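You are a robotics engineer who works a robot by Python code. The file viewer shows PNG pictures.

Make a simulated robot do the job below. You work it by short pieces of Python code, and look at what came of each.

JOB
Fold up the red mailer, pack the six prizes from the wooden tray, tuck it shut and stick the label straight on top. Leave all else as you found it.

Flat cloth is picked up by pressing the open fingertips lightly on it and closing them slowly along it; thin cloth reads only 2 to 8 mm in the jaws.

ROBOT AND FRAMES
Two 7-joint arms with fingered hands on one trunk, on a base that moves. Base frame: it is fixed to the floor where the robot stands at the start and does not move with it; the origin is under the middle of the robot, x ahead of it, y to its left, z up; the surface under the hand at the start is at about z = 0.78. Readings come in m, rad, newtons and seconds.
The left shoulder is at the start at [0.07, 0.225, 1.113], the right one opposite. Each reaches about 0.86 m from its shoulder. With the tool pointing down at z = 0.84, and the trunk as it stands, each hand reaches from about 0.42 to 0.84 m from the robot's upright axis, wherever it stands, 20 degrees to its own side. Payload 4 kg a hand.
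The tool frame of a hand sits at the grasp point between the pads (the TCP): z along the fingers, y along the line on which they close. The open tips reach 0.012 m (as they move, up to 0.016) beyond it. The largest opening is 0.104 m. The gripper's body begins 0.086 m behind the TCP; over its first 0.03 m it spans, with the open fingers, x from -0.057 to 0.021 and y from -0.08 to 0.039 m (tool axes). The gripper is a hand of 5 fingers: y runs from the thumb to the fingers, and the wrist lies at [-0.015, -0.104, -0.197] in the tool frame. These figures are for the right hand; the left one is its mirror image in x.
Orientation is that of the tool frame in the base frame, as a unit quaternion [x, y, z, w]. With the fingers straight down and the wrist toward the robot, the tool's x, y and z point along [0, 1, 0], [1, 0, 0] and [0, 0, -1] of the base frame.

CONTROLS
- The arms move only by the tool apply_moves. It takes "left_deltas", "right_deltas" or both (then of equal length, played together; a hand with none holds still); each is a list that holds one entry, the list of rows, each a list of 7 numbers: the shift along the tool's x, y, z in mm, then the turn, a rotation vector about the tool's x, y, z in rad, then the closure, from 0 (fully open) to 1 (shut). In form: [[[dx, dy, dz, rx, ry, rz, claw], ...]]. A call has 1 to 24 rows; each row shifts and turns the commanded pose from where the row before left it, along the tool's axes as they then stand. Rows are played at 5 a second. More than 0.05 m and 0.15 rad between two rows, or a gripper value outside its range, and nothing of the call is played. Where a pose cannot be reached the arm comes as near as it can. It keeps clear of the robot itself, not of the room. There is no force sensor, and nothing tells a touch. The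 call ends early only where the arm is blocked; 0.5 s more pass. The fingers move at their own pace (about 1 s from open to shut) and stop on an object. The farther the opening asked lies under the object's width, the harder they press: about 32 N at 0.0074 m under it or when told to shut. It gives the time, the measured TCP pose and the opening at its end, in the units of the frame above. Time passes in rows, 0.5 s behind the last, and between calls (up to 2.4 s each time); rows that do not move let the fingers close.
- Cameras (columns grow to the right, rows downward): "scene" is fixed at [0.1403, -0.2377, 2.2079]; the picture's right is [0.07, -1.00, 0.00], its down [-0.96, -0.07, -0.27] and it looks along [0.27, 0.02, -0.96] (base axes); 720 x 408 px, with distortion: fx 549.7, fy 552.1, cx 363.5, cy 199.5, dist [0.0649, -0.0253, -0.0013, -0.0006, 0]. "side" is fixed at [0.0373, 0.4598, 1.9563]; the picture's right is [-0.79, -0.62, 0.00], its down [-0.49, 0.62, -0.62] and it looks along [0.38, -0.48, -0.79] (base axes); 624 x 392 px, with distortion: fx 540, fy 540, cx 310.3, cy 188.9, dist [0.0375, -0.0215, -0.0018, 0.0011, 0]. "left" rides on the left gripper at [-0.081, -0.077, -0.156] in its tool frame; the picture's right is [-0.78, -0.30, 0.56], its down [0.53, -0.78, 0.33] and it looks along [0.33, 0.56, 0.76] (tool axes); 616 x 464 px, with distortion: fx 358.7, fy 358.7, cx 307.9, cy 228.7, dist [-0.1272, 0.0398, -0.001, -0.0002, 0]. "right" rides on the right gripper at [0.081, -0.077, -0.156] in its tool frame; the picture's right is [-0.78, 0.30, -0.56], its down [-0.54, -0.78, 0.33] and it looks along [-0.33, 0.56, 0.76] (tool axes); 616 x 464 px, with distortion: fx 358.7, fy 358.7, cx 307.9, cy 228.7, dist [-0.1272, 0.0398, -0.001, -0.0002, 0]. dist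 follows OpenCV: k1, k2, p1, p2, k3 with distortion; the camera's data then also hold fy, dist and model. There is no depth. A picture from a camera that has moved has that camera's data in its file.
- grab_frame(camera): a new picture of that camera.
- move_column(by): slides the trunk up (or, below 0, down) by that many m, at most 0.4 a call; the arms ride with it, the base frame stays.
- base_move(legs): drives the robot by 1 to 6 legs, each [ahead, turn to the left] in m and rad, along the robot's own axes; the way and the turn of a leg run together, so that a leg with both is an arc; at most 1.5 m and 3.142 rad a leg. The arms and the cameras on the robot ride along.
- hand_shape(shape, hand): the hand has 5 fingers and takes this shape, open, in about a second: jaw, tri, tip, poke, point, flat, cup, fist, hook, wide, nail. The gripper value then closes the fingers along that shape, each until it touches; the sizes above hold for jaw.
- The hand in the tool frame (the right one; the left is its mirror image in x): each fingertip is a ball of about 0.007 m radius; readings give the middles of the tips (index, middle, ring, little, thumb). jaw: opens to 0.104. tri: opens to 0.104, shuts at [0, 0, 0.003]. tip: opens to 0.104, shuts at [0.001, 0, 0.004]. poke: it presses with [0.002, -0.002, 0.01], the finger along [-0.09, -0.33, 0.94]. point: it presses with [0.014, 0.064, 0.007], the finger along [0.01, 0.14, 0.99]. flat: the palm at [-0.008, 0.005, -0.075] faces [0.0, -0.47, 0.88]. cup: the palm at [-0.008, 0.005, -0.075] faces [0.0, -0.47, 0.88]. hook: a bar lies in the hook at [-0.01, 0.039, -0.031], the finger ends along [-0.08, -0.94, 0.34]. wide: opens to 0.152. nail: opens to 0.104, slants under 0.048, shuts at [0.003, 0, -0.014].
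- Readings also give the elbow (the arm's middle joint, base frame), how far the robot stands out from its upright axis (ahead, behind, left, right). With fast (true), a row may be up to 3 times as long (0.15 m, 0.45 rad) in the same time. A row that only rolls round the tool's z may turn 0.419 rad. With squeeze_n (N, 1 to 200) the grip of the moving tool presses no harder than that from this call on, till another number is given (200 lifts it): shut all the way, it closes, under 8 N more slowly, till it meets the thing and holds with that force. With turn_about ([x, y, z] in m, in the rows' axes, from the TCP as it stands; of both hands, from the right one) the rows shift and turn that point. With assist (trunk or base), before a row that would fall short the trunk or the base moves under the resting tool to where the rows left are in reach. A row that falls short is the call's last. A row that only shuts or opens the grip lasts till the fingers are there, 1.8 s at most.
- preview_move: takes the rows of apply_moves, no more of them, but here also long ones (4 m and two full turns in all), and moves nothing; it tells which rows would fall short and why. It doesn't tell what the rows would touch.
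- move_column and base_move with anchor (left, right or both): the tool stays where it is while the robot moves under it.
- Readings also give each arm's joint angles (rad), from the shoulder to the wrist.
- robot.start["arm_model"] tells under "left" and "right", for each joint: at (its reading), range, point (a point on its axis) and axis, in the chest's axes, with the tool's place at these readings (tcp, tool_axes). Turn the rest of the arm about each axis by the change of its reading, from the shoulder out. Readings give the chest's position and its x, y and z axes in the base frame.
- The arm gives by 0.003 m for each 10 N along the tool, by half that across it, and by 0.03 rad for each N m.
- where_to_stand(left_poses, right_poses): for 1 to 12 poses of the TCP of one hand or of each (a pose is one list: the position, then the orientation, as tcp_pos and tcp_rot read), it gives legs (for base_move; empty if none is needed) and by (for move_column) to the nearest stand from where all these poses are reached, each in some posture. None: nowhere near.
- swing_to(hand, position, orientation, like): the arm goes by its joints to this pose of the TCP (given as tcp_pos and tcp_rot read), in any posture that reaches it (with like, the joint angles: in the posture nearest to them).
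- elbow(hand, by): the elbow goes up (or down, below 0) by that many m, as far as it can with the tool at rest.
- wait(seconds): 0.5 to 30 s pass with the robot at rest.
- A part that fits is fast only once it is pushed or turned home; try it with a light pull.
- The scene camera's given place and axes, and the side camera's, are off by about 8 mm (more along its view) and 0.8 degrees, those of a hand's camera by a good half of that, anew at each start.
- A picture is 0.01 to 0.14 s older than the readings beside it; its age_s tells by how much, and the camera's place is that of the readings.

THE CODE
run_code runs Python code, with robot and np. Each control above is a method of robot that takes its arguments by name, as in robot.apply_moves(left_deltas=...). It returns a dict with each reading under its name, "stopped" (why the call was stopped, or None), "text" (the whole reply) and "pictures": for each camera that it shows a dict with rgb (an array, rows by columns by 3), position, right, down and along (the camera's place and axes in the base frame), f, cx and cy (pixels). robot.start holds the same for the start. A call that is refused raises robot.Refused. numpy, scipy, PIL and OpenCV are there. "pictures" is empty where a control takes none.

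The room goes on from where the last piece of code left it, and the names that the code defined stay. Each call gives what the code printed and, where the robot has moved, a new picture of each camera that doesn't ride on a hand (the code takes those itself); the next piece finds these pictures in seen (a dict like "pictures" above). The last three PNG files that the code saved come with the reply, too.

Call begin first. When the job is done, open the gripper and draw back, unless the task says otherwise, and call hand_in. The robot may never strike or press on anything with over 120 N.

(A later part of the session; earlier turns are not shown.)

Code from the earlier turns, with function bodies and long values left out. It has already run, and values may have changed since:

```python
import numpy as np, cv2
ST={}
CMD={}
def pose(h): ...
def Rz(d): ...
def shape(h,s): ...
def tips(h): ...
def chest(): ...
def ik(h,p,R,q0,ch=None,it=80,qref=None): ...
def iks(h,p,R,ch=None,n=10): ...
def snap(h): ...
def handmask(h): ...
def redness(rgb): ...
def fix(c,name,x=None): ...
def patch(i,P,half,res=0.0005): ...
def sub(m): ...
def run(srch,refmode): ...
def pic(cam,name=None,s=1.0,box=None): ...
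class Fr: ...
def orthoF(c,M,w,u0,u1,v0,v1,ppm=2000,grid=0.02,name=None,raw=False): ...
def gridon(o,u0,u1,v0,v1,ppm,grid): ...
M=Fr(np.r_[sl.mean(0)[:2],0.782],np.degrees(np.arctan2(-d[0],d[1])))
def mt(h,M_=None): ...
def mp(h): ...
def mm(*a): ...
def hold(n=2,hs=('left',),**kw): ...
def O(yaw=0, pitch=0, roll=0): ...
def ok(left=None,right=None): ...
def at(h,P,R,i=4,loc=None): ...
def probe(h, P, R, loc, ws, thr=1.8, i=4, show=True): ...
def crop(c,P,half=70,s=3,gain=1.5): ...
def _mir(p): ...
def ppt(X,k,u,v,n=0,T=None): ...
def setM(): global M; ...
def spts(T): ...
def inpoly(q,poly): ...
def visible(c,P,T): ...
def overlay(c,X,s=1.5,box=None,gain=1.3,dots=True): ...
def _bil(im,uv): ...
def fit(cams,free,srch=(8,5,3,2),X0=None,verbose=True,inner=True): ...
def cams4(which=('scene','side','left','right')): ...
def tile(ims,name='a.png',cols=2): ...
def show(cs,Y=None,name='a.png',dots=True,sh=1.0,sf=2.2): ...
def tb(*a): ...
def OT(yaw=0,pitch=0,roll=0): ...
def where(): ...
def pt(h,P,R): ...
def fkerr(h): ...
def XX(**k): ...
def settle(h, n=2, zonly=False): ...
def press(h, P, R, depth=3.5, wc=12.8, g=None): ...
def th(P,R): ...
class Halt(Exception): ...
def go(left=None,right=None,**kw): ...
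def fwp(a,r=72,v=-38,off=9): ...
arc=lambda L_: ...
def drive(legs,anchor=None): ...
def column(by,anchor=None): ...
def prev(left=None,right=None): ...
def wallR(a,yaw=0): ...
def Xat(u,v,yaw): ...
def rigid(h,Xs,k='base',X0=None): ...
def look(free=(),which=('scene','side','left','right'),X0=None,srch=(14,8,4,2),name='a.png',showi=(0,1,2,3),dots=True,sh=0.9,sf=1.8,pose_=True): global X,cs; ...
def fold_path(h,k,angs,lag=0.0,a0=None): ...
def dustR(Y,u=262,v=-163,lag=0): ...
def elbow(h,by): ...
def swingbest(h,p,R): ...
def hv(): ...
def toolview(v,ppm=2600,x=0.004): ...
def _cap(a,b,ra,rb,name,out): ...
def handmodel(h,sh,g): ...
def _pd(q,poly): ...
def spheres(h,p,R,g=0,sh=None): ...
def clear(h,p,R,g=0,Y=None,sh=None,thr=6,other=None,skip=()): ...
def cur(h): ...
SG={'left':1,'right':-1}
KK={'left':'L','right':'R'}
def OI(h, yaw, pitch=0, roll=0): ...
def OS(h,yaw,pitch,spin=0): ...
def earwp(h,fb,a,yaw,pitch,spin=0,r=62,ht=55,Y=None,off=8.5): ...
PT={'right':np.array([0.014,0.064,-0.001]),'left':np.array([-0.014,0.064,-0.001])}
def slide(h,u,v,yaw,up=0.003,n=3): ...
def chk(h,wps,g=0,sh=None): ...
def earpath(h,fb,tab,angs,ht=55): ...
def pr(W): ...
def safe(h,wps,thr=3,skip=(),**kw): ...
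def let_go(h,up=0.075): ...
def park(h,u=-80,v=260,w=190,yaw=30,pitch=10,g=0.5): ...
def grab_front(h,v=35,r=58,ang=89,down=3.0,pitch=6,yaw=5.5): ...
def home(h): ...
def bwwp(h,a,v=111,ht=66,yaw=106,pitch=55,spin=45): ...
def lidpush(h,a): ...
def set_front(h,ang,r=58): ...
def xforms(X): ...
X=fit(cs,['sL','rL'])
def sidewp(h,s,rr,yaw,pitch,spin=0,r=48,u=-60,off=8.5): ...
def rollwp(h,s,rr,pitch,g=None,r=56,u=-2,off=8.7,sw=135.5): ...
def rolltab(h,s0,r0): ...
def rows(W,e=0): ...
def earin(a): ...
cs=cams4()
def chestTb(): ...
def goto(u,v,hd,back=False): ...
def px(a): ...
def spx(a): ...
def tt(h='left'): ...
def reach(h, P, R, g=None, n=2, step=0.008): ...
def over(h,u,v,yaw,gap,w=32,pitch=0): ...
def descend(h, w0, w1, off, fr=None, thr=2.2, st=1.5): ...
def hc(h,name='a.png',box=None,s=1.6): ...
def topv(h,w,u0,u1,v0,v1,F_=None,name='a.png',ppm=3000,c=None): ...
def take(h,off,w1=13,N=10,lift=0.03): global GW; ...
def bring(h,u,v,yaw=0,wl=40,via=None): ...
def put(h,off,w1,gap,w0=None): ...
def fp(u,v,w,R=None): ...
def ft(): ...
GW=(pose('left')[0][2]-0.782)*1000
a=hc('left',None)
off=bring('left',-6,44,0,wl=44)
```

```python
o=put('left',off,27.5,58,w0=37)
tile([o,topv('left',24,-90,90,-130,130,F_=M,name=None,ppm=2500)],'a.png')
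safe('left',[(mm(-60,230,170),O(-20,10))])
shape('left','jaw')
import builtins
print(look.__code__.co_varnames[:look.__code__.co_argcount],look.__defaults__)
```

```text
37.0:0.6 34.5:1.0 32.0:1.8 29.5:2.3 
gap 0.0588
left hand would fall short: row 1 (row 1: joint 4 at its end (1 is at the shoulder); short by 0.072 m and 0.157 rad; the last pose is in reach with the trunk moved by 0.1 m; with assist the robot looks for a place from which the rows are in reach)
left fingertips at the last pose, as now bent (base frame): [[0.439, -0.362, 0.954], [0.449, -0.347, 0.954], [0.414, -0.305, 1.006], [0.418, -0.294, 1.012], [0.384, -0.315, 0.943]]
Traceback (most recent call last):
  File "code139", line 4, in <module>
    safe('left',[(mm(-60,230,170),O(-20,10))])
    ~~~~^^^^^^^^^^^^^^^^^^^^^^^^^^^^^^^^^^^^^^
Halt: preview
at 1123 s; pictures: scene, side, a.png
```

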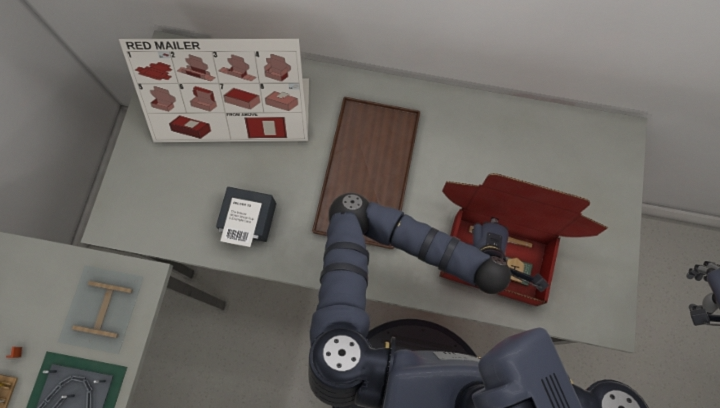

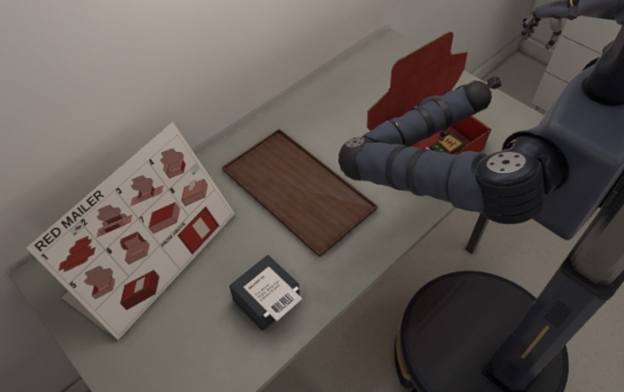

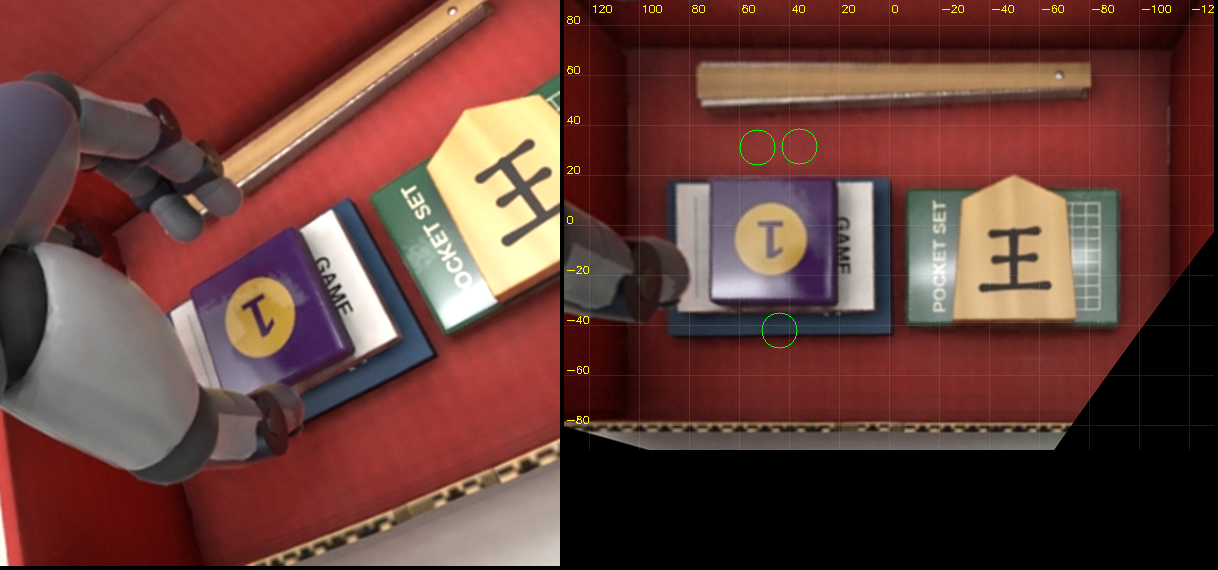

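```python
print(ST['robot x, y, heading'],ST['chest position'],ST['trunk travel left (down, up)'])
print(np.round(M.inv(pose('left')[0])*1000),np.round(M.inv(pose('right')[0])*1000))
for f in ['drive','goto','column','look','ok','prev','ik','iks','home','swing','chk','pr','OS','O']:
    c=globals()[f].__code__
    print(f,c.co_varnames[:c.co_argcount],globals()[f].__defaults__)
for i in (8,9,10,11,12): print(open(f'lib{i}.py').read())
```

```text
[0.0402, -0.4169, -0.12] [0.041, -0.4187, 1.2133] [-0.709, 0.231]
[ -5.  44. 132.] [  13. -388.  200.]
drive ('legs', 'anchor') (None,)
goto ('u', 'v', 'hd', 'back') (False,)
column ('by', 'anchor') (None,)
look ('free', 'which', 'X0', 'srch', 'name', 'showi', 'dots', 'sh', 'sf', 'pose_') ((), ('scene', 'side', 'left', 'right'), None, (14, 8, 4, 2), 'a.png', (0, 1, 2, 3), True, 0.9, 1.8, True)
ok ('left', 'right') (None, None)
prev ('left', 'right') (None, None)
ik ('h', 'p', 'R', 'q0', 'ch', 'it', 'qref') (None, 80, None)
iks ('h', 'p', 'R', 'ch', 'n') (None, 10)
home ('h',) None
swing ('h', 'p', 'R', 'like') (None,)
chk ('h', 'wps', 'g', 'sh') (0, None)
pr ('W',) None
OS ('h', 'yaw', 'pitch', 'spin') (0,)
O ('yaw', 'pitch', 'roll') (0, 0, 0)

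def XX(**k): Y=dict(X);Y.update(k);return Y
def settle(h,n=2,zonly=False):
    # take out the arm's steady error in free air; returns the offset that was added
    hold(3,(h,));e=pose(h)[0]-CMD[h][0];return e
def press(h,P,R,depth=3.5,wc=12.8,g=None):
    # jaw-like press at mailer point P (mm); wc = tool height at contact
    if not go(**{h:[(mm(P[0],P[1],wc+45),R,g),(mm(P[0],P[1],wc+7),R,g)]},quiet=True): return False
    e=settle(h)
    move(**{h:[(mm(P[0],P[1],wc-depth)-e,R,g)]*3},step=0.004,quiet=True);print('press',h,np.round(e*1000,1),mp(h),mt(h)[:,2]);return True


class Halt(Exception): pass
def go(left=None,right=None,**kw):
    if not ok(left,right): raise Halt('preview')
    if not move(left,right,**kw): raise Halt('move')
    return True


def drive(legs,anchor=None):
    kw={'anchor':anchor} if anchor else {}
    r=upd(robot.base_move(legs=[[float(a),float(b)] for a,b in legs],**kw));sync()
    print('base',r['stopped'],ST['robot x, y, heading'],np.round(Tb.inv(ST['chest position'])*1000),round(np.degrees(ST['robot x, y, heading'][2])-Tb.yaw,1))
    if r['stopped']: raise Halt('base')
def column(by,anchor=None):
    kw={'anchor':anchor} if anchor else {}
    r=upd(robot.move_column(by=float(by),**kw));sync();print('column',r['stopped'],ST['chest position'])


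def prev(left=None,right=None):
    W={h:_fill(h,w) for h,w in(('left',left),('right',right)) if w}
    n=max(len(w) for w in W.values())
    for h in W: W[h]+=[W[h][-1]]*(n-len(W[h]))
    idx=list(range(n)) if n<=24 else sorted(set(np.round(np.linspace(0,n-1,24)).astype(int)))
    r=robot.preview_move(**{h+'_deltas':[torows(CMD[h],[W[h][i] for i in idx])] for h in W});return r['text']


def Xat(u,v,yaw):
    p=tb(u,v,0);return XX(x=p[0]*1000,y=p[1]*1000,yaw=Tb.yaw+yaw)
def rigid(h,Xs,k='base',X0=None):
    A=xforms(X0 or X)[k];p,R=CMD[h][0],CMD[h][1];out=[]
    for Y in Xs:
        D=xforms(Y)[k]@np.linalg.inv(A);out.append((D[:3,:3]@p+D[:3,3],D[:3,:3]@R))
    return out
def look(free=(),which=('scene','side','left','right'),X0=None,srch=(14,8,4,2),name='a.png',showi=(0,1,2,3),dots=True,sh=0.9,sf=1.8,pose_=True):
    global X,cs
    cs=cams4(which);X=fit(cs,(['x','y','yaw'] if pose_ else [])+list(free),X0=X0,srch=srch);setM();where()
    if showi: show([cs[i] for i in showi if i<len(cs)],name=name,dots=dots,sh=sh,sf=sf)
at 1123 s; pictures: none, as the robot has not moved
```

```python
go(left=[(mm(-5,44,150),None)],quiet=True)
drive([[-0.15,0.0],[0.0,-0.10]])
shape('left','jaw')
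print(np.round(M.inv(pose('left')[0])*1000),np.round(M.inv(pose('right')[0])*1000),np.round(M.inv(ST['chest position'])*1000))
safe('left',[(mm(-110,200,200),OI('left',35,25),0.5)])
safe('right',[(mm(-110,-200,200),OI('right',35,25),0.5)])
look(['fw','bw','lid','tuck','dL','dR'])
print(np.round(ST['left_joint angles'],2),np.round(ST['right_joint angles'],2))
```

```text
base None [-0.113, -0.3968, -0.216] [-392.  463.  432.] -5.0
left jaw [[-0.0063, 0.0579, 0.0031], [0.0114, 0.0589, 0.004], [0.0271, 0.0538, 0.0017], [0.0437, 0.0465, -0.0136], [-0.0007, -0.0602, 0.0006]] 0.0952
[-160.  -16.  149.] [-186. -443.  200.] [-557.   42.  433.]
fit n [427, 361, 441, 430] med 0.47 x=421.6(0.2) y=-571.1(0.1) yaw=-13.5(0.1) fw=88.7(0.3) bw=87.0(0.6) lid=-1.3(0.9) tuck=1.2(0.7) dL=0.5(0.8) dR=-0.7(0.7)
mailer in table frame [158.7 362.3] -6.1 {'fw': 89, 'eFL': 90, 'eFR': 90, 'bw': 87, 'lid': -1, 'dR': -1, 'tuck': 1, 'dL': 1, 'eBR': 90, 'eBL': 90, 'sL': 90, 'rL': 180, 'rR': 180, 'sR': 90}
[ 1.29  1.3  -1.67  2.42  0.29 -0.59  1.14] [ 1.24  1.59 -1.62  2.34  0.63 -0.27  0.74]
at 1132 s; pictures: scene, side, a.png
```

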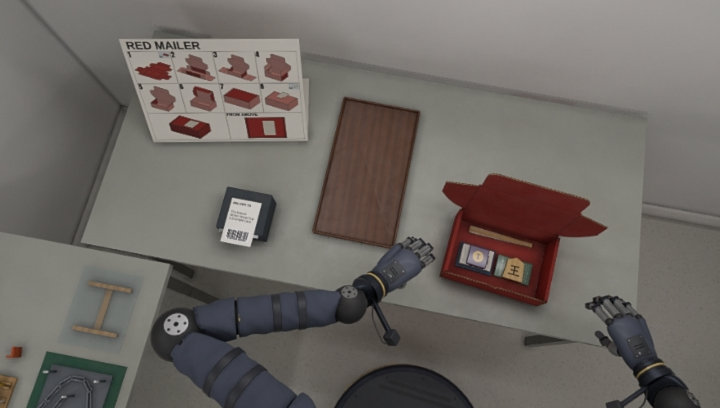

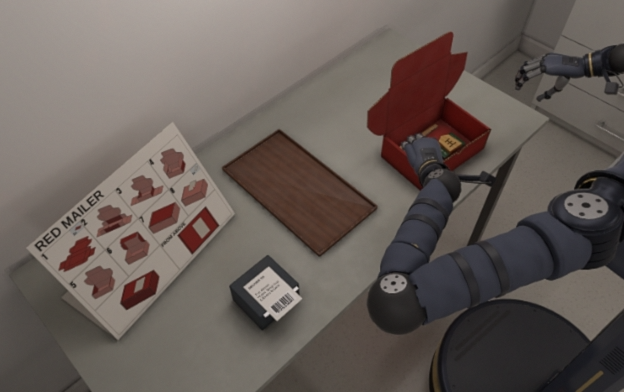

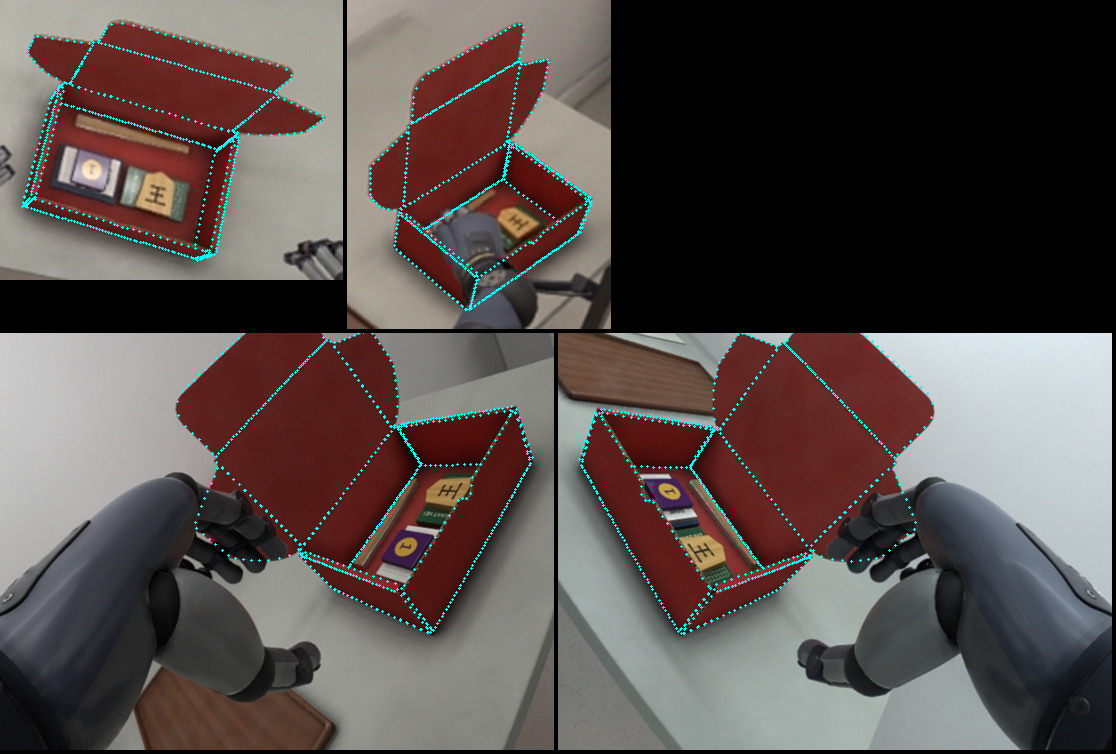

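```python
from scipy.optimize import brentq
def tuckpath(h,phis,v,r=48,lead=(8,-10),u_=None,yaw=0):
    u0=M.inv(ppt(X,'tuck',324+r,v))[0] if u_ is None else u_/1000;W=[]
    for ph in phis:
        L=brentq(lambda l:M.inv(ppt(XX(lid=l,tuck=ph),'tuck',324+r,v))[0]-u0,-50,30)
        Y=XX(lid=L,tuck=ph);be=Y['bw']+L+ph-90;ld=np.interp(ph,[0,10,50,107],[0,lead[0],lead[0]*0.5,lead[1]])
        W.append((ppt(Y,'tuck',324+r,v),O(0,be+ld)@Rz(yaw+1e-9),Y,be+ld))
    return W
for h,v in(('left',60),('right',-50)):
    W=tuckpath(h,[1,10,20,30,45,60,75,90,100,107],v)
    print(h)
    for p,R,Y,pt in W: print(np.round(M.inv(p)*1000),round(Y['lid']),Y['tuck'],round(pt),clear(h,p,R,1.0,Y,skip=('idxT','midT','rngT','thbT')))
    pre=[(mm(0,SG[h]*120,400),O(0,10),0.5),(W[0][0]+[0,0,0.06],W[0][1],0.5)]
    print(prev(**{h:pre+[(p,R,1) for p,R,_,_ in W]})[:400])
```

```text
left
[101.  60. 291.] -1 1 -2 thb1/tuck:-3 idx2/tuck:0 litT/tuck:1 lit2/tuck:4 rng2/tuck:6
[101.  60. 290.] -3 10 12 idx2/tuck:-1 litT/tuck:-1 thb1/tuck:0 lit2/tuck:2 rng2/tuck:4
[101.  60. 289.] -6 20 18 idx2/tuck:-1 litT/tuck:-1 thb1/tuck:-1 lit2/tuck:2 rng2/tuck:5
[101.  60. 286.] -8 30 25 idx2/tuck:-1 thb1/tuck:-1 litT/tuck:0 lit2/tuck:2 rng2/tuck:5
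[101.  60. 280.] -11 45 35 idx2/tuck:-1 thb1/tuck:-1 litT/tuck:0 lit2/tuck:3 rng2/tuck:5
[101.  60. 271.] -14 60 44 thb1/tuck:-2 idx2/tuck:0 litT/tuck:1 lit2/tuck:4 rng2/tuck:6
[101.  60. 261.] -17 75 53 thb1/tuck:-4 idx2/tuck:0 litT/tuck:2 lit2/tuck:5
[101.  60. 250.] -19 90 62 thb1/tuck:-5 idx2/tuck:1 litT/tuck:3 lit2/tuck:6
[101.  60. 242.] -20 100 69 thb1/tuck:-6 idx2/tuck:1 litT/tuck:3
[101.  60. 236.] -20 107 74 thb1/tuck:-6 idx2/tuck:2 litT/tuck:4
every row is in reach
left fingertips at the last pose, as now bent (base frame): [[0.546, -0.544, 1.047], [0.55, -0.527, 1.047], [0.551, -0.51, 1.049], [0.543, -0.494, 1.055], [0.529, -0.533, 0.983]]
right
[101. -50. 291.] -1 1 -2 thb1/tuck:-3 idx2/tuck:0 litT/tuck:1 lit2/tuck:2 rng2/tuck:6
[101. -50. 290.] -3 10 12 litT/tuck:-2 idx2/tuck:-1 lit2/tuck:-1 thb1/tuck:0 rng2/tuck:4
[101. -50. 289.] -6 20 18 litT/tuck:-2 idx2/tuck:-1 lit2/tuck:-1 thb1/tuck:-1 rng2/tuck:5
[101. -50. 286.] -8 30 25 idx2/tuck:-1 litT/tuck:-1 thb1/tuck:-1 lit2/tuck:0 rng2/tuck:5
[101. -50. 280.] -11 45 35 idx2/tuck:-1 litT/tuck:-1 thb1/tuck:-1 lit2/tuck:0 rng2/tuck:5
[101. -50. 271.] -14 60 44 thb1/tuck:-2 idx2/tuck:0 lit2/tuck:1 litT/tuck:1 rng2/tuck:6
[101. -50. 261.] -17 75 53 thb1/tuck:-4 idx2/tuck:0 litT/tuck:2 lit2/tuck:3
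[101. -50. 250.] -19 90 62 thb1/tuck:-5 idx2/tuck:1 litT/tuck:3 lit2/tuck:4
[101. -50. 242.] -20 100 69 thb1/tuck:-6 idx2/tuck:1 litT/tuck:3 lit2/tuck:5
[101. -50. 236.] -20 107 74 thb1/tuck:-6 idx2/tuck:2 litT/tuck:4 lit2/tuck:6
every row is in reach
right fingertips at the last pose, as now bent (base frame): [[0.523, -0.64, 1.049], [0.519, -0.656, 1.049], [0.511, -0.671, 1.051], [0.497, -0.684, 1.057], [0.502, -0.641, 0.985]]
at 1132 s; pictures: scene, side
```

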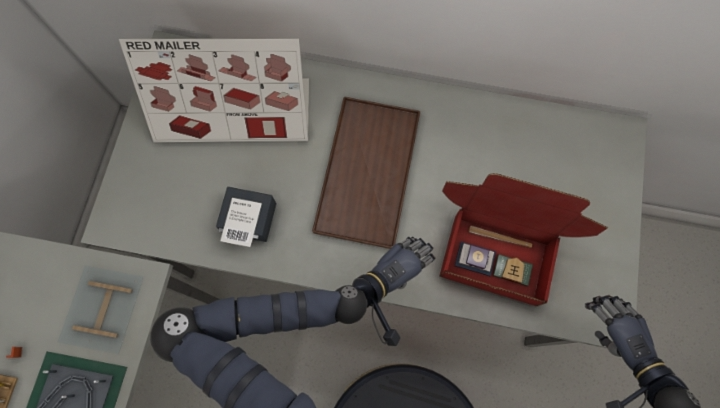

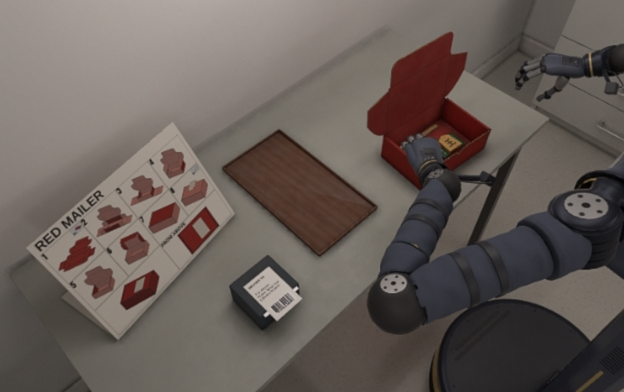

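```python
h='right'
WT=tuckpath(h,[1.2,6,12,20,30,40,50,60,70,80,90,97,103],-40,r=50,lead=(0,0),yaw=0)
WT=[(p,O(0,pt+7)@Rz(SG[h]*4.5),Y) for p,R,Y,pt in WT]
p0,R0,_=WT[0]
print(prev(**{h:[(mm(-20,-140,380),O(0,15),0.5),(p0+[0,0,0.06],R0,0.5)]+[(p,R,1) for p,R,_ in WT]})[:200])
safe('left',[(mm(-120,260,260),OI('left',40,35),0.5)])
safe(h,[(mm(-20,-140,380),O(0,15),0.5),(p0+[0,0,0.06],R0,0.5)])
offT=reach(h,p0+[0,0,0.045],R0,0.5)
safe(h,[(p0+offT,R0,0.6)],step=0.012);hold(2,(h,));print(offT*1000,(pose(h)[0]-p0)*1000)
go(**{h:[(None,None,1.0)]},squeeze_n=22,quiet=True);hold(3,(h,));print('gap',ST[h+'_finger_gap'])
go(**{h:[(p+offT,R) for p,R,Y in WT[1:7]]},step=0.004,astep=0.05,quiet=True);hold(2,(h,))
print((pose(h)[0]-WT[6][0])*1000,ST[h+'_finger_gap'])
look(['bw','lid','tuck','dL','dR'],X0=WT[6][2],which=('scene','side','left'))
```

```text
every row is in reach
right fingertips at the last pose, as now bent (base frame): [[0.519, -0.626, 1.054], [0.515, -0.642, 1.056], [0.508, -0.657, 1.058], [0.493, -0.67, 1.062], [0.511, -0.636, 0.988
[-0.2504  0.9141 -0.1565] [1.7973 3.6623 2.642 ]
gap 0.0002
[-0.9027  2.8623  6.8511] 0.0002
fit n [343, 306, 449] med 0.49 x=427.3(0.3) y=-573.0(0.2) yaw=-14.4(0.1) bw=85.0(0.6) lid=-5.3(0.9) tuck=38.9(0.5) dL=1.1(0.8) dR=-1.6(0.8)
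mailer in table frame [164.6 361.2] -7.0 {'fw': 89, 'eFL': 90, 'eFR': 90, 'bw': 85, 'lid': -5, 'dR': -2, 'tuck': 39, 'dL': 1, 'eBR': 90, 'eBL': 90, 'sL': 90, 'rL': 180, 'rR': 180, 'sR': 90}
at 1149 s; pictures: scene, side, a.png
```

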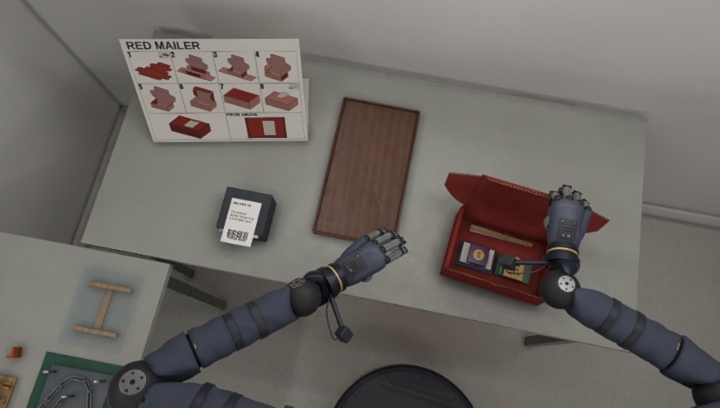

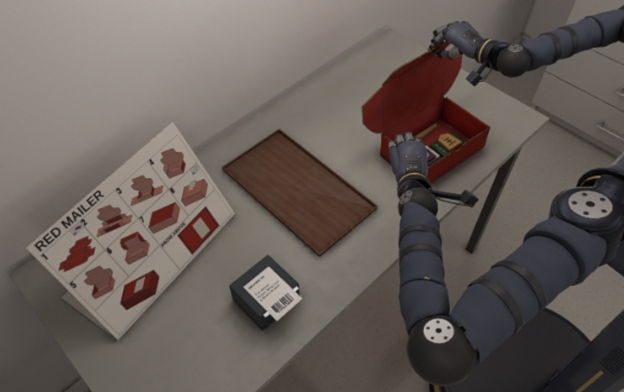

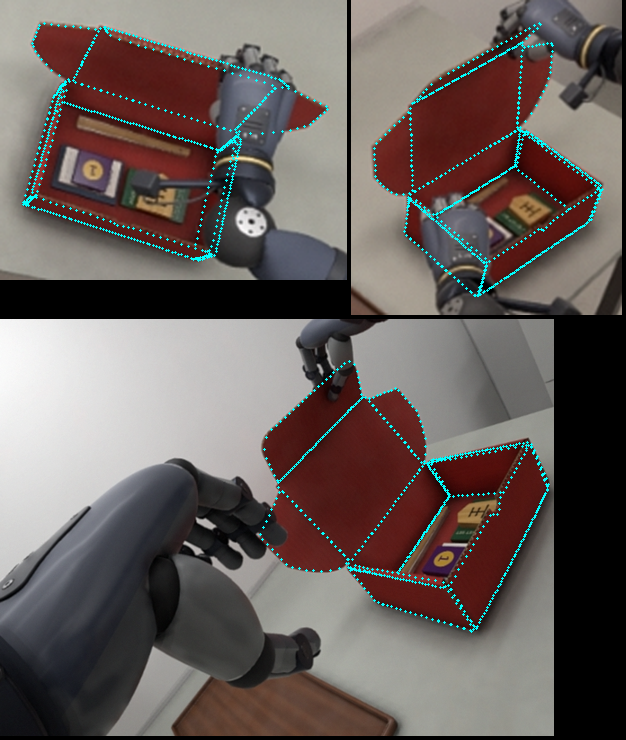

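```python
def inpan(k,P,Y=None):
    A=xforms(Y or X)[k];return (P-A[:3,3])@A[:3,:3]*1000
q=inpan('tuck',pose(h)[0]);print('pinch in tuck frame',q)
def tuckgo(phis,lead=9,du=0):
    q=inpan('tuck',pose(h)[0]);r=q[0]-324
    u0=M.inv(pose(h)[0])[0]*1000+du
    W=tuckpath(h,phis,q[1],r=r,lead=(0,0),u_=u0)
    e=CMD[h][0]-pose(h)[0];e[:2]=e[:2]*0.5;print('r',r,'e',e*1000)
    W=[(p+e*[1,1,0.7],O(0,pt+lead)@Rz(SG[h]*4.5),Y) for p,R,Y,pt in W]
    go(**{h:[(p,R) for p,R,Y in W]},step=0.004,astep=0.05,quiet=True);hold(2,(h,))
    print('lag',(pose(h)[0]-CMD[h][0])*1000);return W[-1][2]
Y=tuckgo([52,60,70,80],lead=10,du=-2)
look(['bw','lid','tuck','dL','dR'],X0=Y,which=('scene','side','left'));print(inpan('tuck',pose(h)[0]))
```

```text
pinch in tuck frame [374.7045 -35.5101  -0.9931]
r 50.704526135911976 e [ 0.3261 -0.9741 -7.0076]
lag [-0.3888  1.4773  2.9036]
fit n [284, 259, 344] med 0.51 x=429.7(0.4) y=-573.2(0.2) yaw=-14.5(0.1) bw=81.6(0.7) lid=-7.1(0.9) tuck=81.3(0.5) dL=0.3(0.9) dR=-2.4(0.9)
mailer in table frame [167.1 361.4] -7.1 {'fw': 89, 'eFL': 90, 'eFR': 90, 'bw': 82, 'lid': -7, 'dR': -2, 'tuck': 81, 'dL': 0, 'eBR': 90, 'eBL': 90, 'sL': 90, 'rL': 180, 'rR': 180, 'sR': 90}
[375.4506 -35.3038   0.712 ]
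at 1152 s; pictures: scene, side, a.png
```

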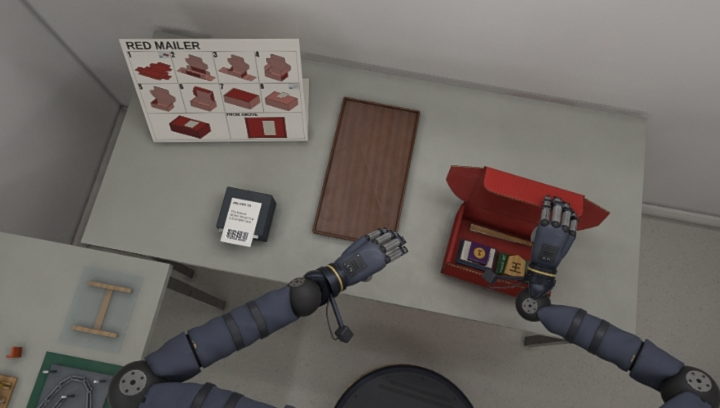

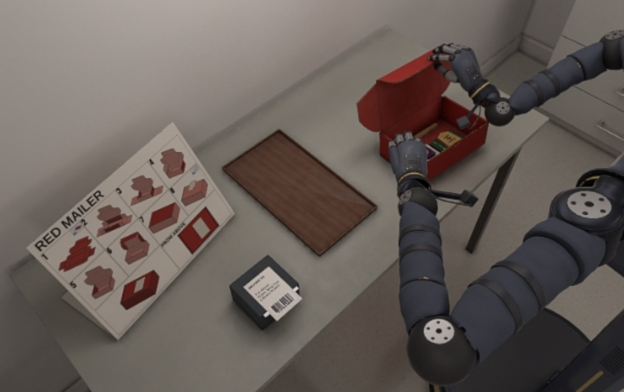

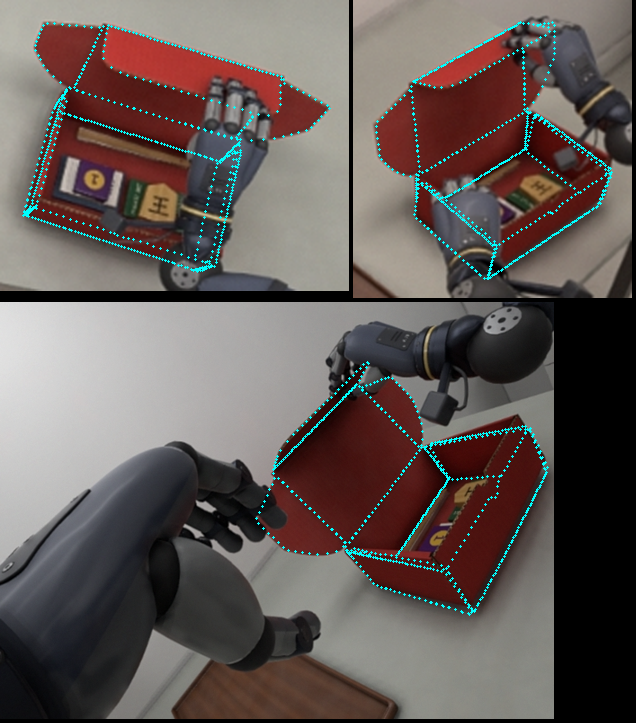

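```python
Y=XX(bw=86,pit=4,z=6)
Y=fit(cs,['x','y','yaw','pit','z','bw','lid','tuck','dL','dR'],X0=Y,srch=(14,8,4,2))
show(cs,Y,sh=1.2,sf=2.2)
print(inpan('tuck',pose(h)[0],Y))
Rm=M.R.T@pose(h)[1];print('pitch',np.degrees(np.arctan2(Rm[0,2],-Rm[2,2])))
```

```text
fit n [300, 328, 461] med 0.47 x=424.5(0.4) y=-570.5(0.3) yaw=-14.8(0.1) pit=8.5(0.2) z=11.8(0.4) bw=84.4(0.8) lid=-1.2(1.1) tuck=80.4(0.5) dL=2.3(0.8) dR=-1.8(0.9)
[376.8575 -36.1484   0.0026]
pitch 72.63978480463653
at 1152 s; pictures: a.png
```

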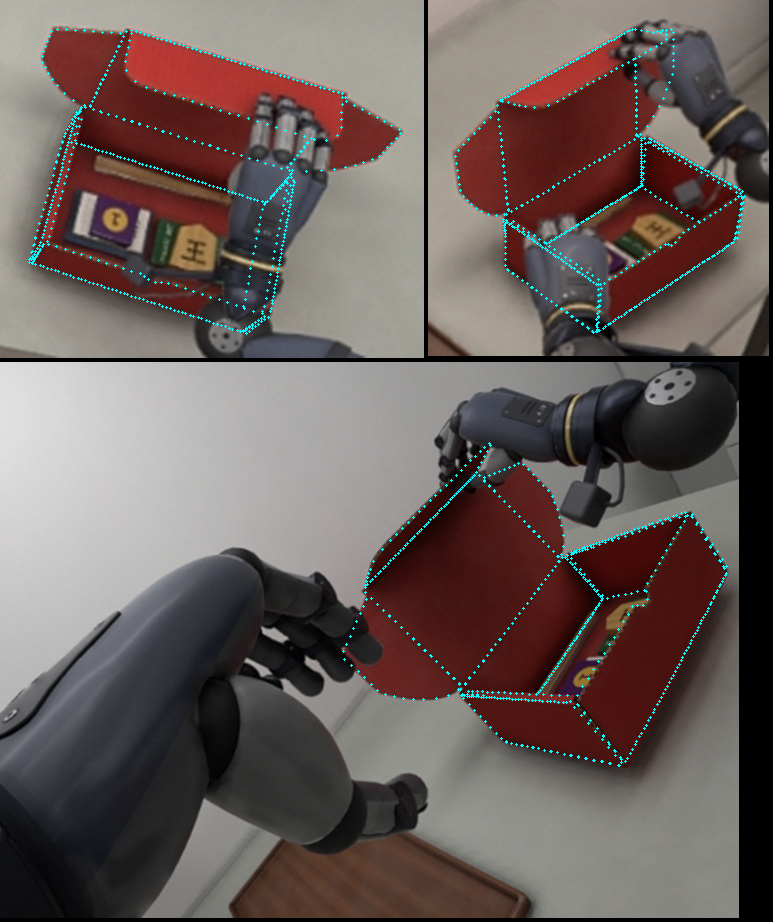

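```python
Y0=dict(Y);piv=ppt(Y0,'base',82,0)
def tilt(pit,**k):
    Z=dict(Y0);Z.update(k);Z['pit']=pit;d=(piv-ppt(Z,'base',82,0))*1000
    Z['x']+=d[0];Z['y']+=d[1];Z['z']+=d[2];return Z
def rigid2(h,Zs,k,Z0):
    return rigid(h,Zs,k=k,X0=Z0)
Zs=[tilt(p,tuck=t) for p,t in((7.5,86),(6.5,92),(6,98),(6,104))]
W=rigid(h,Zs,'tuck',Y0)
for (p,R),Z in zip(W,Zs): print(np.round(M.inv(p)*1000),clear(h,p,R,1,Z,skip=('tuck',),thr=25,other=cur('left')))
print(prev(**{h:W})[:200])
go(**{h:W},step=0.004,astep=0.05,quiet=True);hold(2,(h,))
cs=cams4(('scene','side','left'))
Y=fit(cs,['x','y','yaw','pit','z','bw','lid','tuck','dL','dR'],X0=Zs[-1],srch=(14,8,4,2))
show(cs,Y,sh=1.0,sf=2.0)
```

```text
[ 84. -37. 250.] 
[ 79. -37. 245.] 
[ 76. -37. 239.] wrist/fw:8 cam/fw:21
[ 76. -37. 234.] wrist/fw:-16 cam/fw:0 wrist/iR:25 wrist/tR:25
every row is in reach
right fingertips at the last pose, as now bent (base frame): [[0.5, -0.622, 1.021], [0.495, -0.637, 1.022], [0.487, -0.654, 1.021], [0.471, -0.665, 1.022], [0.498, -0.628, 1.009]
fit n [362, 263, 399] med 0.39 x=437.2(0.5) y=-574.0(0.3) yaw=-14.7(0.1) pit=1.4(0.3) z=1.2(0.5) bw=78.3(0.4) lid=5.8(0.6) tuck=99.7(0.5) dL=4.4(0.7) dR=2.4(0.7)
at 1155 s; pictures: scene, side, a.png
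```

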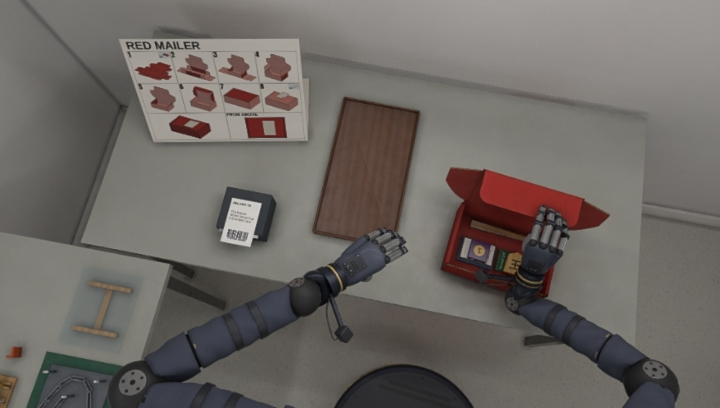

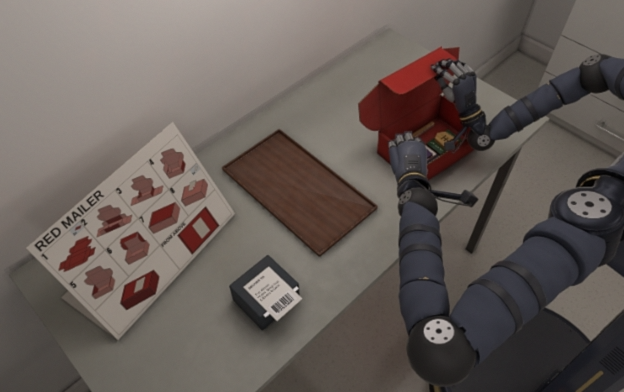

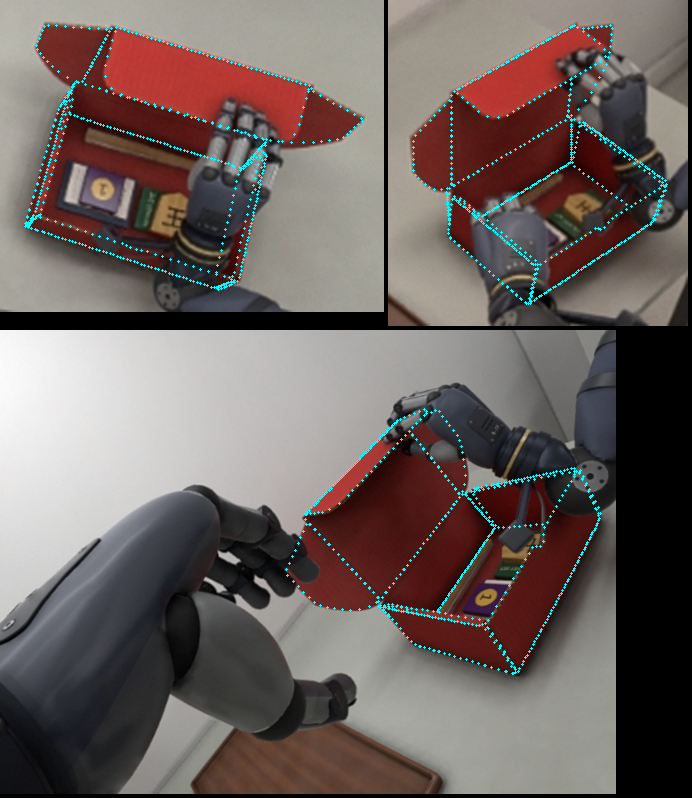

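```python
Y0=dict(Y);piv=ppt(Y0,'base',82,0)
Zs=[tilt(p,tuck=t,bw=b,lid=l) for p,t,b,l in((1.2,94,79,5),(0.8,86,81,4),(0.4,78,83,3),(0,68,85,2))]
W=rigid(h,Zs,'tuck',Y0)
for (p,R),Z in zip(W,Zs): print(np.round(M.inv(p)*1000),clear(h,p,R,1,Z,skip=('tuck',),thr=25,other=cur('left')))
go(**{h:W},step=0.004,astep=0.05,quiet=True)
go(**{h:[(None,None,0.55)]},quiet=True);hold(2,(h,))
X=XX(**{k:Zs[-1][k] for k in ('x','y','yaw','bw','lid','tuck')})
go(**{h:[(CMD[h][0]-CMD[h][1][:,2]*0.07,None)]},step=0.015,quiet=True)
safe(h,[(mm(-120,-260,260),OI(h,40,35),0.5)])
look(['fw','bw','lid','tuck','dL','dR'])
```

```text
[ 74. -37. 240.] wrist/fw:22
[ 67. -37. 247.] 
[ 61. -37. 253.] 
[ 56. -37. 262.] 
fit n [550, 395, 505, 497] med 0.40 x=442.2(0.2) y=-572.8(0.1) yaw=-15.9(0.1) fw=88.0(0.3) bw=78.2(0.3) lid=11.7(0.4) tuck=66.4(0.3) dL=4.6(0.6) dR=4.0(0.6)
mailer in table frame [179.4 363.4] -8.5 {'fw': 88, 'eFL': 90, 'eFR': 90, 'bw': 78, 'lid': 12, 'dR': 4, 'tuck': 66, 'dL': 5, 'eBR': 90, 'eBL': 90, 'sL': 90, 'rL': 180, 'rR': 180, 'sR': 90}
at 1165 s; pictures: scene, side, a.png
```

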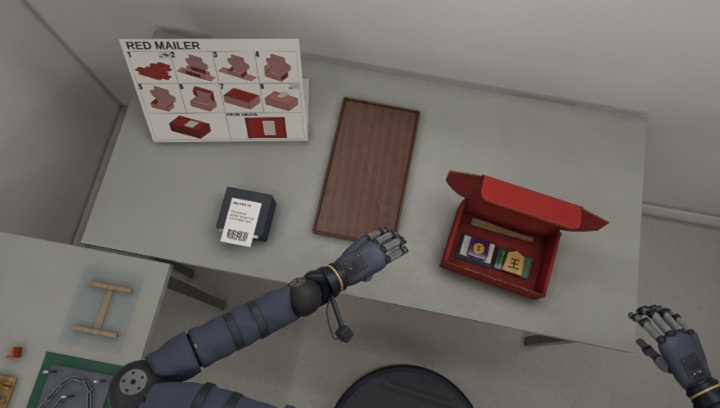

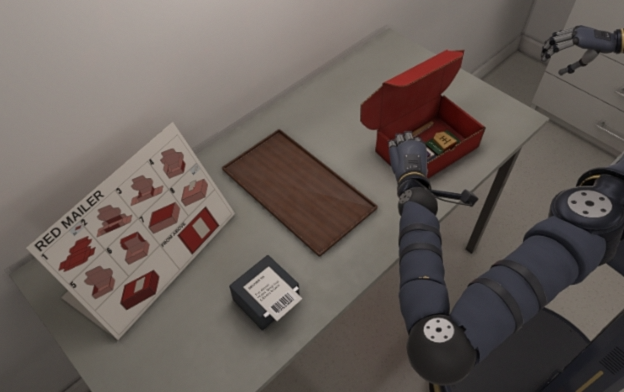

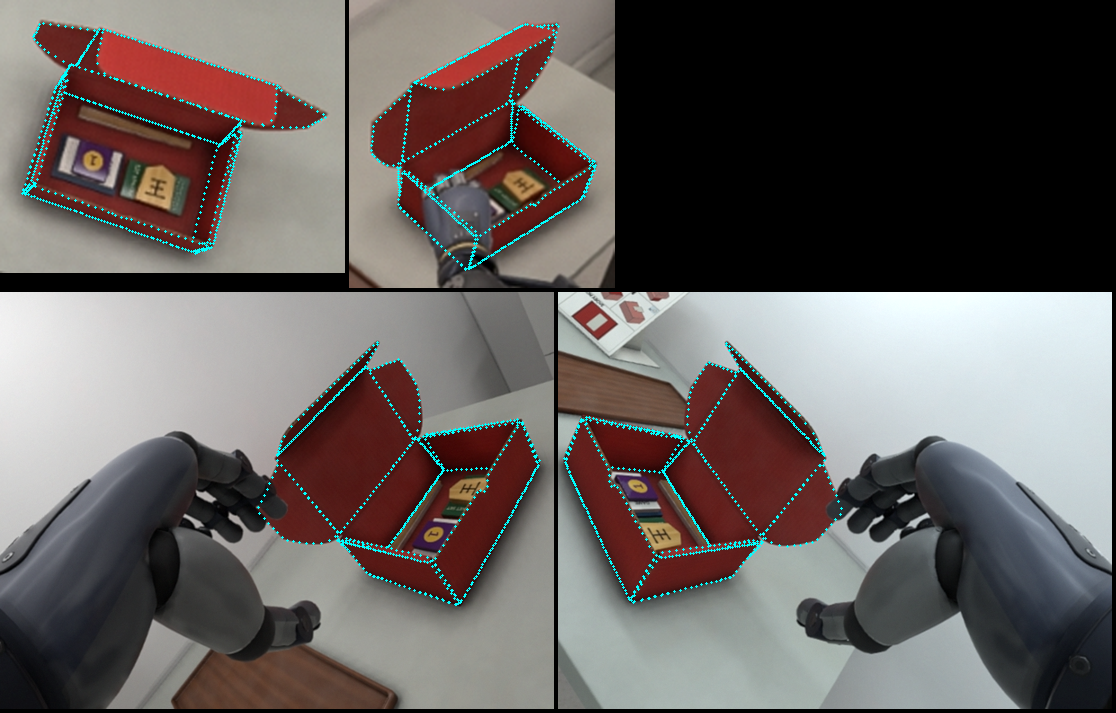

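```python
def dustwp(h,dl,yaw,pitch,Y=None,a=54,b=49,off=8.6,spin=0):
    k='d'+KK[h];Y=dict(Y or X);Y[k]=dl
    P=ppt(Y,k,164+a,SG[h]*(114.5+b),-off);R=OS(h,yaw,pitch,spin);return at(h,P,R,loc=PT[h]),R,Y
def dustpath(h,X0=None):
    X0=X0 or X;out=[]
    for dl,yaw,bw,lid in((-8,104,None,None),(4,102,None,None),(15,98,82,14),(30,92,86,16),(45,86,88,16),(60,80,89,13),(75,74,89,10),(90,68,89,8),(105,62,89,6),(120,58,88,4)):
        Y=dict(X0)
        if bw: Y['bw']=max(bw,X0['bw']);Y['lid']=lid
        out.append(dustwp(h,dl,yaw,45,Y))
    return out
Rg=OI('right',5.5,6);pg=ppt(X,'fw',-81.5-58,-35)
oth=spheres('right',pg,Rg,1.0,'jaw')
print('holder',clear('right',pg,Rg,1.0,XX(bw=89,lid=20),'jaw',thr=25,skip=('fw',)))
W=dustpath('left')
for p,R,Y in W: print(Y['dL'],np.round(M.inv(p)*1000),clear('left',p,R,0,Y,'point',thr=10,other=oth,skip=(('idxT','dL'),)))
print(prev(left=[(W[0][0]+M.R@[0,0.08,0.03],W[0][1],0)]+[(p,R,0) for p,R,Y in W])[:300])
```

```text
holder 
-8 [139. 202.  90.] idx2/dL:2 idx1/dL:8
4 [127. 205.  90.] idx2/dL:3
15 [103. 206.  90.] idx2/dL:5
30 [ 75. 205.  87.] idx2/dL:7
45 [ 55. 201.  83.] idx2/dL:8
60 [ 41. 193.  82.] idx2/dL:8
75 [ 32. 182.  84.] idx2/dL:8
90 [ 25. 170.  85.] idx2/dL:8
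105 [ 21. 156.  87.] idx2/dL:8
120 [ 25. 143.  90.] idx2/dL:8
left hand would fall short: row 1, 2, 3, 4, 5, 6, 7, 8, 9, 10, 11 (row 1: joint 1, 2 at its end (1 is at the shoulder); short by 0.179 m and 0.646 rad; another posture of the arm reaches the last pose; with assist the robot looks for a place from which the rows are in reach)
left fingertips at the l
at 1165 s; pictures: scene, side
```

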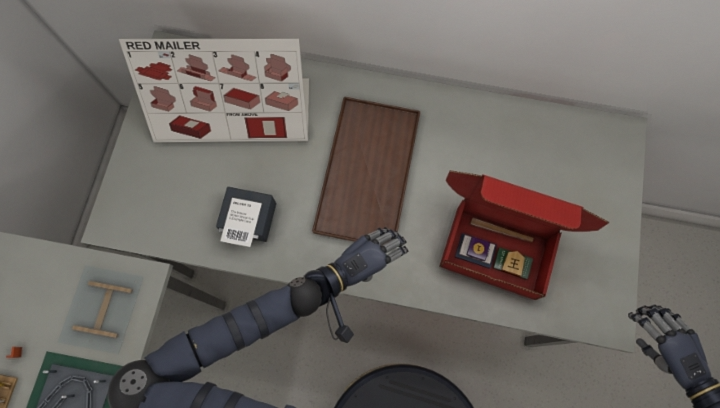

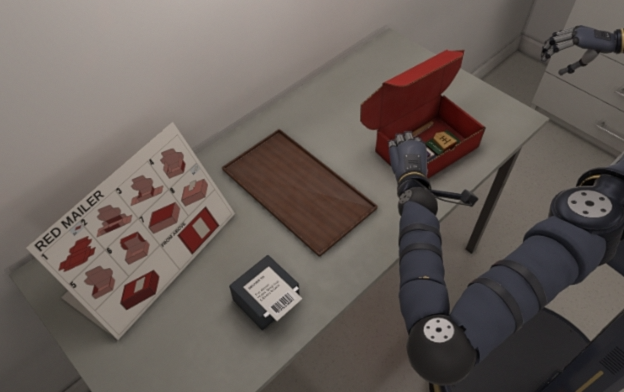

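```python
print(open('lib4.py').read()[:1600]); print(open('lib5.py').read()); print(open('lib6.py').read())
print(np.round(M.inv(ST['chest position'])*1000))
```

```text
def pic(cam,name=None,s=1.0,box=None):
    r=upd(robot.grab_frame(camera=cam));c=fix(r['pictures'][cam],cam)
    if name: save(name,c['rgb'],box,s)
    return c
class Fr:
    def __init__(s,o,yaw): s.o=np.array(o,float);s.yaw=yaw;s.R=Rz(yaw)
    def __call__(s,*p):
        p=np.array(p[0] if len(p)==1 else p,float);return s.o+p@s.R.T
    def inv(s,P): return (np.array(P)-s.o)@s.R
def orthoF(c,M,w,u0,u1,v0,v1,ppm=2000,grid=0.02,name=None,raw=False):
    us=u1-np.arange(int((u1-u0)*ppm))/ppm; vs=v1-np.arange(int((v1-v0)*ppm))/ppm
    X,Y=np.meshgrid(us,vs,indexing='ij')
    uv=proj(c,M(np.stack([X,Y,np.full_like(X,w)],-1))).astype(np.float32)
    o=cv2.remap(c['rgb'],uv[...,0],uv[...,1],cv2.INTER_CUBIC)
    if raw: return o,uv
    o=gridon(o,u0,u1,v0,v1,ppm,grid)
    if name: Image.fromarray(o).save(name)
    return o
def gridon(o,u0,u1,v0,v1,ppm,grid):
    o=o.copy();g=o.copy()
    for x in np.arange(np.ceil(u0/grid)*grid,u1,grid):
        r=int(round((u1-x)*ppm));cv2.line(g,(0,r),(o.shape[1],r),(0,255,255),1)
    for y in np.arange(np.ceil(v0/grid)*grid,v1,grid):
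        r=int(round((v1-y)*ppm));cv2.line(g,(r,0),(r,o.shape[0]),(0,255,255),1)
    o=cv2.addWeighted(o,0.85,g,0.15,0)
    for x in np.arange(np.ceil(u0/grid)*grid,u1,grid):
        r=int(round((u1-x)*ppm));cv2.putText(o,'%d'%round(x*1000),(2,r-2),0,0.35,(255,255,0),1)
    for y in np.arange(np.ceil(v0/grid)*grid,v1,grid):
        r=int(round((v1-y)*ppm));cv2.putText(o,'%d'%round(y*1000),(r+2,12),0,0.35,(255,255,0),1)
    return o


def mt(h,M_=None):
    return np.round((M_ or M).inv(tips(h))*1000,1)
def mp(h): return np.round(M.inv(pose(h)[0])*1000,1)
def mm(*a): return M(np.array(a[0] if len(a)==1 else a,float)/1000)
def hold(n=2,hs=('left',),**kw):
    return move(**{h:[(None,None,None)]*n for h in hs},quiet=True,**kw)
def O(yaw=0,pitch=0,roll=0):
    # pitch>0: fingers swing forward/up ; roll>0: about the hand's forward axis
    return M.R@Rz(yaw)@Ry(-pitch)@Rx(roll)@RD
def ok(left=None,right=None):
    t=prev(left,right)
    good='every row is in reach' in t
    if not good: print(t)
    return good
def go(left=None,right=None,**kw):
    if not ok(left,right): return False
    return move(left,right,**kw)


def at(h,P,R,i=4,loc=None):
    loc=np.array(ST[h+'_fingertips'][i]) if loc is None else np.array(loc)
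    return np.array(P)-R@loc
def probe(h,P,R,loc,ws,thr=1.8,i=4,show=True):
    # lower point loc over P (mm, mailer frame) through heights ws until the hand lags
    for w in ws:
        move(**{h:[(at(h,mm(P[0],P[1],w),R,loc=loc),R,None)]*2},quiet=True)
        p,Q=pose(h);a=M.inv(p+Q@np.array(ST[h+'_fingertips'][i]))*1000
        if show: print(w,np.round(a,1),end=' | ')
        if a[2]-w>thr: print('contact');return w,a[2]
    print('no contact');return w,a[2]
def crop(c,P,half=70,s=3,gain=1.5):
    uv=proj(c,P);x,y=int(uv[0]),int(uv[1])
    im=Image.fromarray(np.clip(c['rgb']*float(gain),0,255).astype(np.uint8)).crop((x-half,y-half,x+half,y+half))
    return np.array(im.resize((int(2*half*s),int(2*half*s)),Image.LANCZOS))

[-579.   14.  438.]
at 1165 s; pictures: none, as the robot has not moved
```

```python
def minclear(s): 
    v=[int(a.split(':')[-1]) for a in s.split() if 'other' not in a];return min(v) if v else 99
p,R,Y=dustwp('left',60,80,45);t=ik('left',p,R,np.array(ST['left_joint angles']));print(t)
print(ST['arm_model'].keys() if 'arm_model' in ST else None)
am=robot.start['arm_model']['left'];print(am)
```

```text
(array([ 1.0694,  0.3631, -1.3114,  0.3449, -0.3222,  1.4263,  1.1678]), np.float64(0.016923969466251836), np.float64(0.31000000000000016), array([[-0.0085, -0.2652,  1.2207],
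       [ 0.0068, -0.1969,  1.2206],
       [ 0.0937, -0.1803,  1.1762],
       [ 0.3008, -0.1613,  1.0736],
       [ 0.3918, -0.1589,  1.0296],
       [ 0.5814, -0.1951,  0.9448],
       [ 0.5763, -0.2493,  0.937 ]]))
dict_keys(['left', 'right'])
{'at': [1.33605, 0.1419, -1.19573, 1.6359, 0.69848, -1.75301, 1.23465], 'range': [[-1.15192, 2.96706], [-0.40143, 2.56563], [-2.56563, 2.56563], [0.03491, 2.51327], [-2.86234, 2.86234], [-2.00713, 2.00713], [-3.00197, 3.00197]], 'point': [[0.0698, 0.1552, 0.0001], [0.0698, 0.2252, 0.0], [0.1651, 0.2392, -0.0227], [0.3918, 0.2534, -0.0694], [0.4262, 0.163, -0.0398], [0.4579, -0.0327, 0.0319], [0.491, -0.0327, -0.012]], 'axis': [[0.0, -1.0, 0.0002], [0.2324, 0.0002, 0.9726], [-0.9628, -0.1414, 0.2301], [-0.1659, -0.3628, -0.917], [-0.1501, 0.9283, -0.3402], [-0.7538, -0.3301, -0.5681], [-0.6019, 0.0001, 0.7986]], 'slides': [False, False, False, False, False, False, False], 'tcp': [0.5623, -0.0477, -0.1653], 'tool_axes': [[-0.0002, 1.0, -0.0002], [1.0, 0.0002, 0.0001], [0.0001, -0.0002, -1.0]]}
at 1165 s; pictures: none, as the robot has not moved
```

```python
go(left=[(mm(-130,280,260),None)],right=[(mm(-130,-280,260),None)],quiet=True)
drive([[0.10,-0.04]])
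print(np.round(M.inv(ST['chest position'])*1000))
for hh in('left','right'):
    W=dustpath(hh)
    print(hh,prev(**{hh:[(mm(60,SG[hh]*290,180),OI(hh,80,45),0),(W[0][0]+M.R@[0,SG[hh]*0.06,0.02],W[0][1],0)]+[(p,R,0) for p,R,Y in W]})[:300])
    Rg=OI(hh,5.5,6);pg=ppt(X,'fw',-81.5-58,SG[hh]*35)
    print(prev(**{hh:[(mm(-60,SG[hh]*150,200),OI(hh,20,15),0.5),(pg+[0,0,0.065],Rg,0.5),(pg,Rg,0.5)]})[:300])
```

```text
base None [-0.0199, -0.4224, -0.259] [-295.  453.  438.] -7.4
[-482.   19.  438.]
left left hand would fall short: row 2, 3, 4, 5 (row 2: the arm is stretched; short by 0.05 m and 0.192 rad; another posture of the arm reaches the last pose; with assist the robot looks for a place from which the rows are in reach)
left fingertips at the last pose, as now bent (base frame): [[0.506, -0.
left hand would fall short: row 1 (row 1: joint 4 at its end (1 is at the shoulder); short by 0.043 m and 0.157 rad; another posture of the arm reaches the last pose; with assist the robot looks for a place from which the rows are in reach)
left fingertips at the last pose, as now bent (base frame):
right right hand would fall short: row 2, 3, 4, 5 (row 2: the arm is stretched; short by 0.057 m and 0.227 rad; another posture of the arm reaches the last pose; with assist the robot looks for a place from which the rows are in reach)
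right fingertips at the last pose, as now bent (base frame): [[0.442, 
right hand would fall short: row 1, 2, 3 (row 1: joint 4 at its end (1 is at the shoulder); short by 0.053 m and 0.157 rad; another posture of the arm reaches the last pose; with assist the robot looks for a place from which the rows are in reach)
right fingertips at the last pose, as now bent (base
at 1167 s; pictures: scene, side
```

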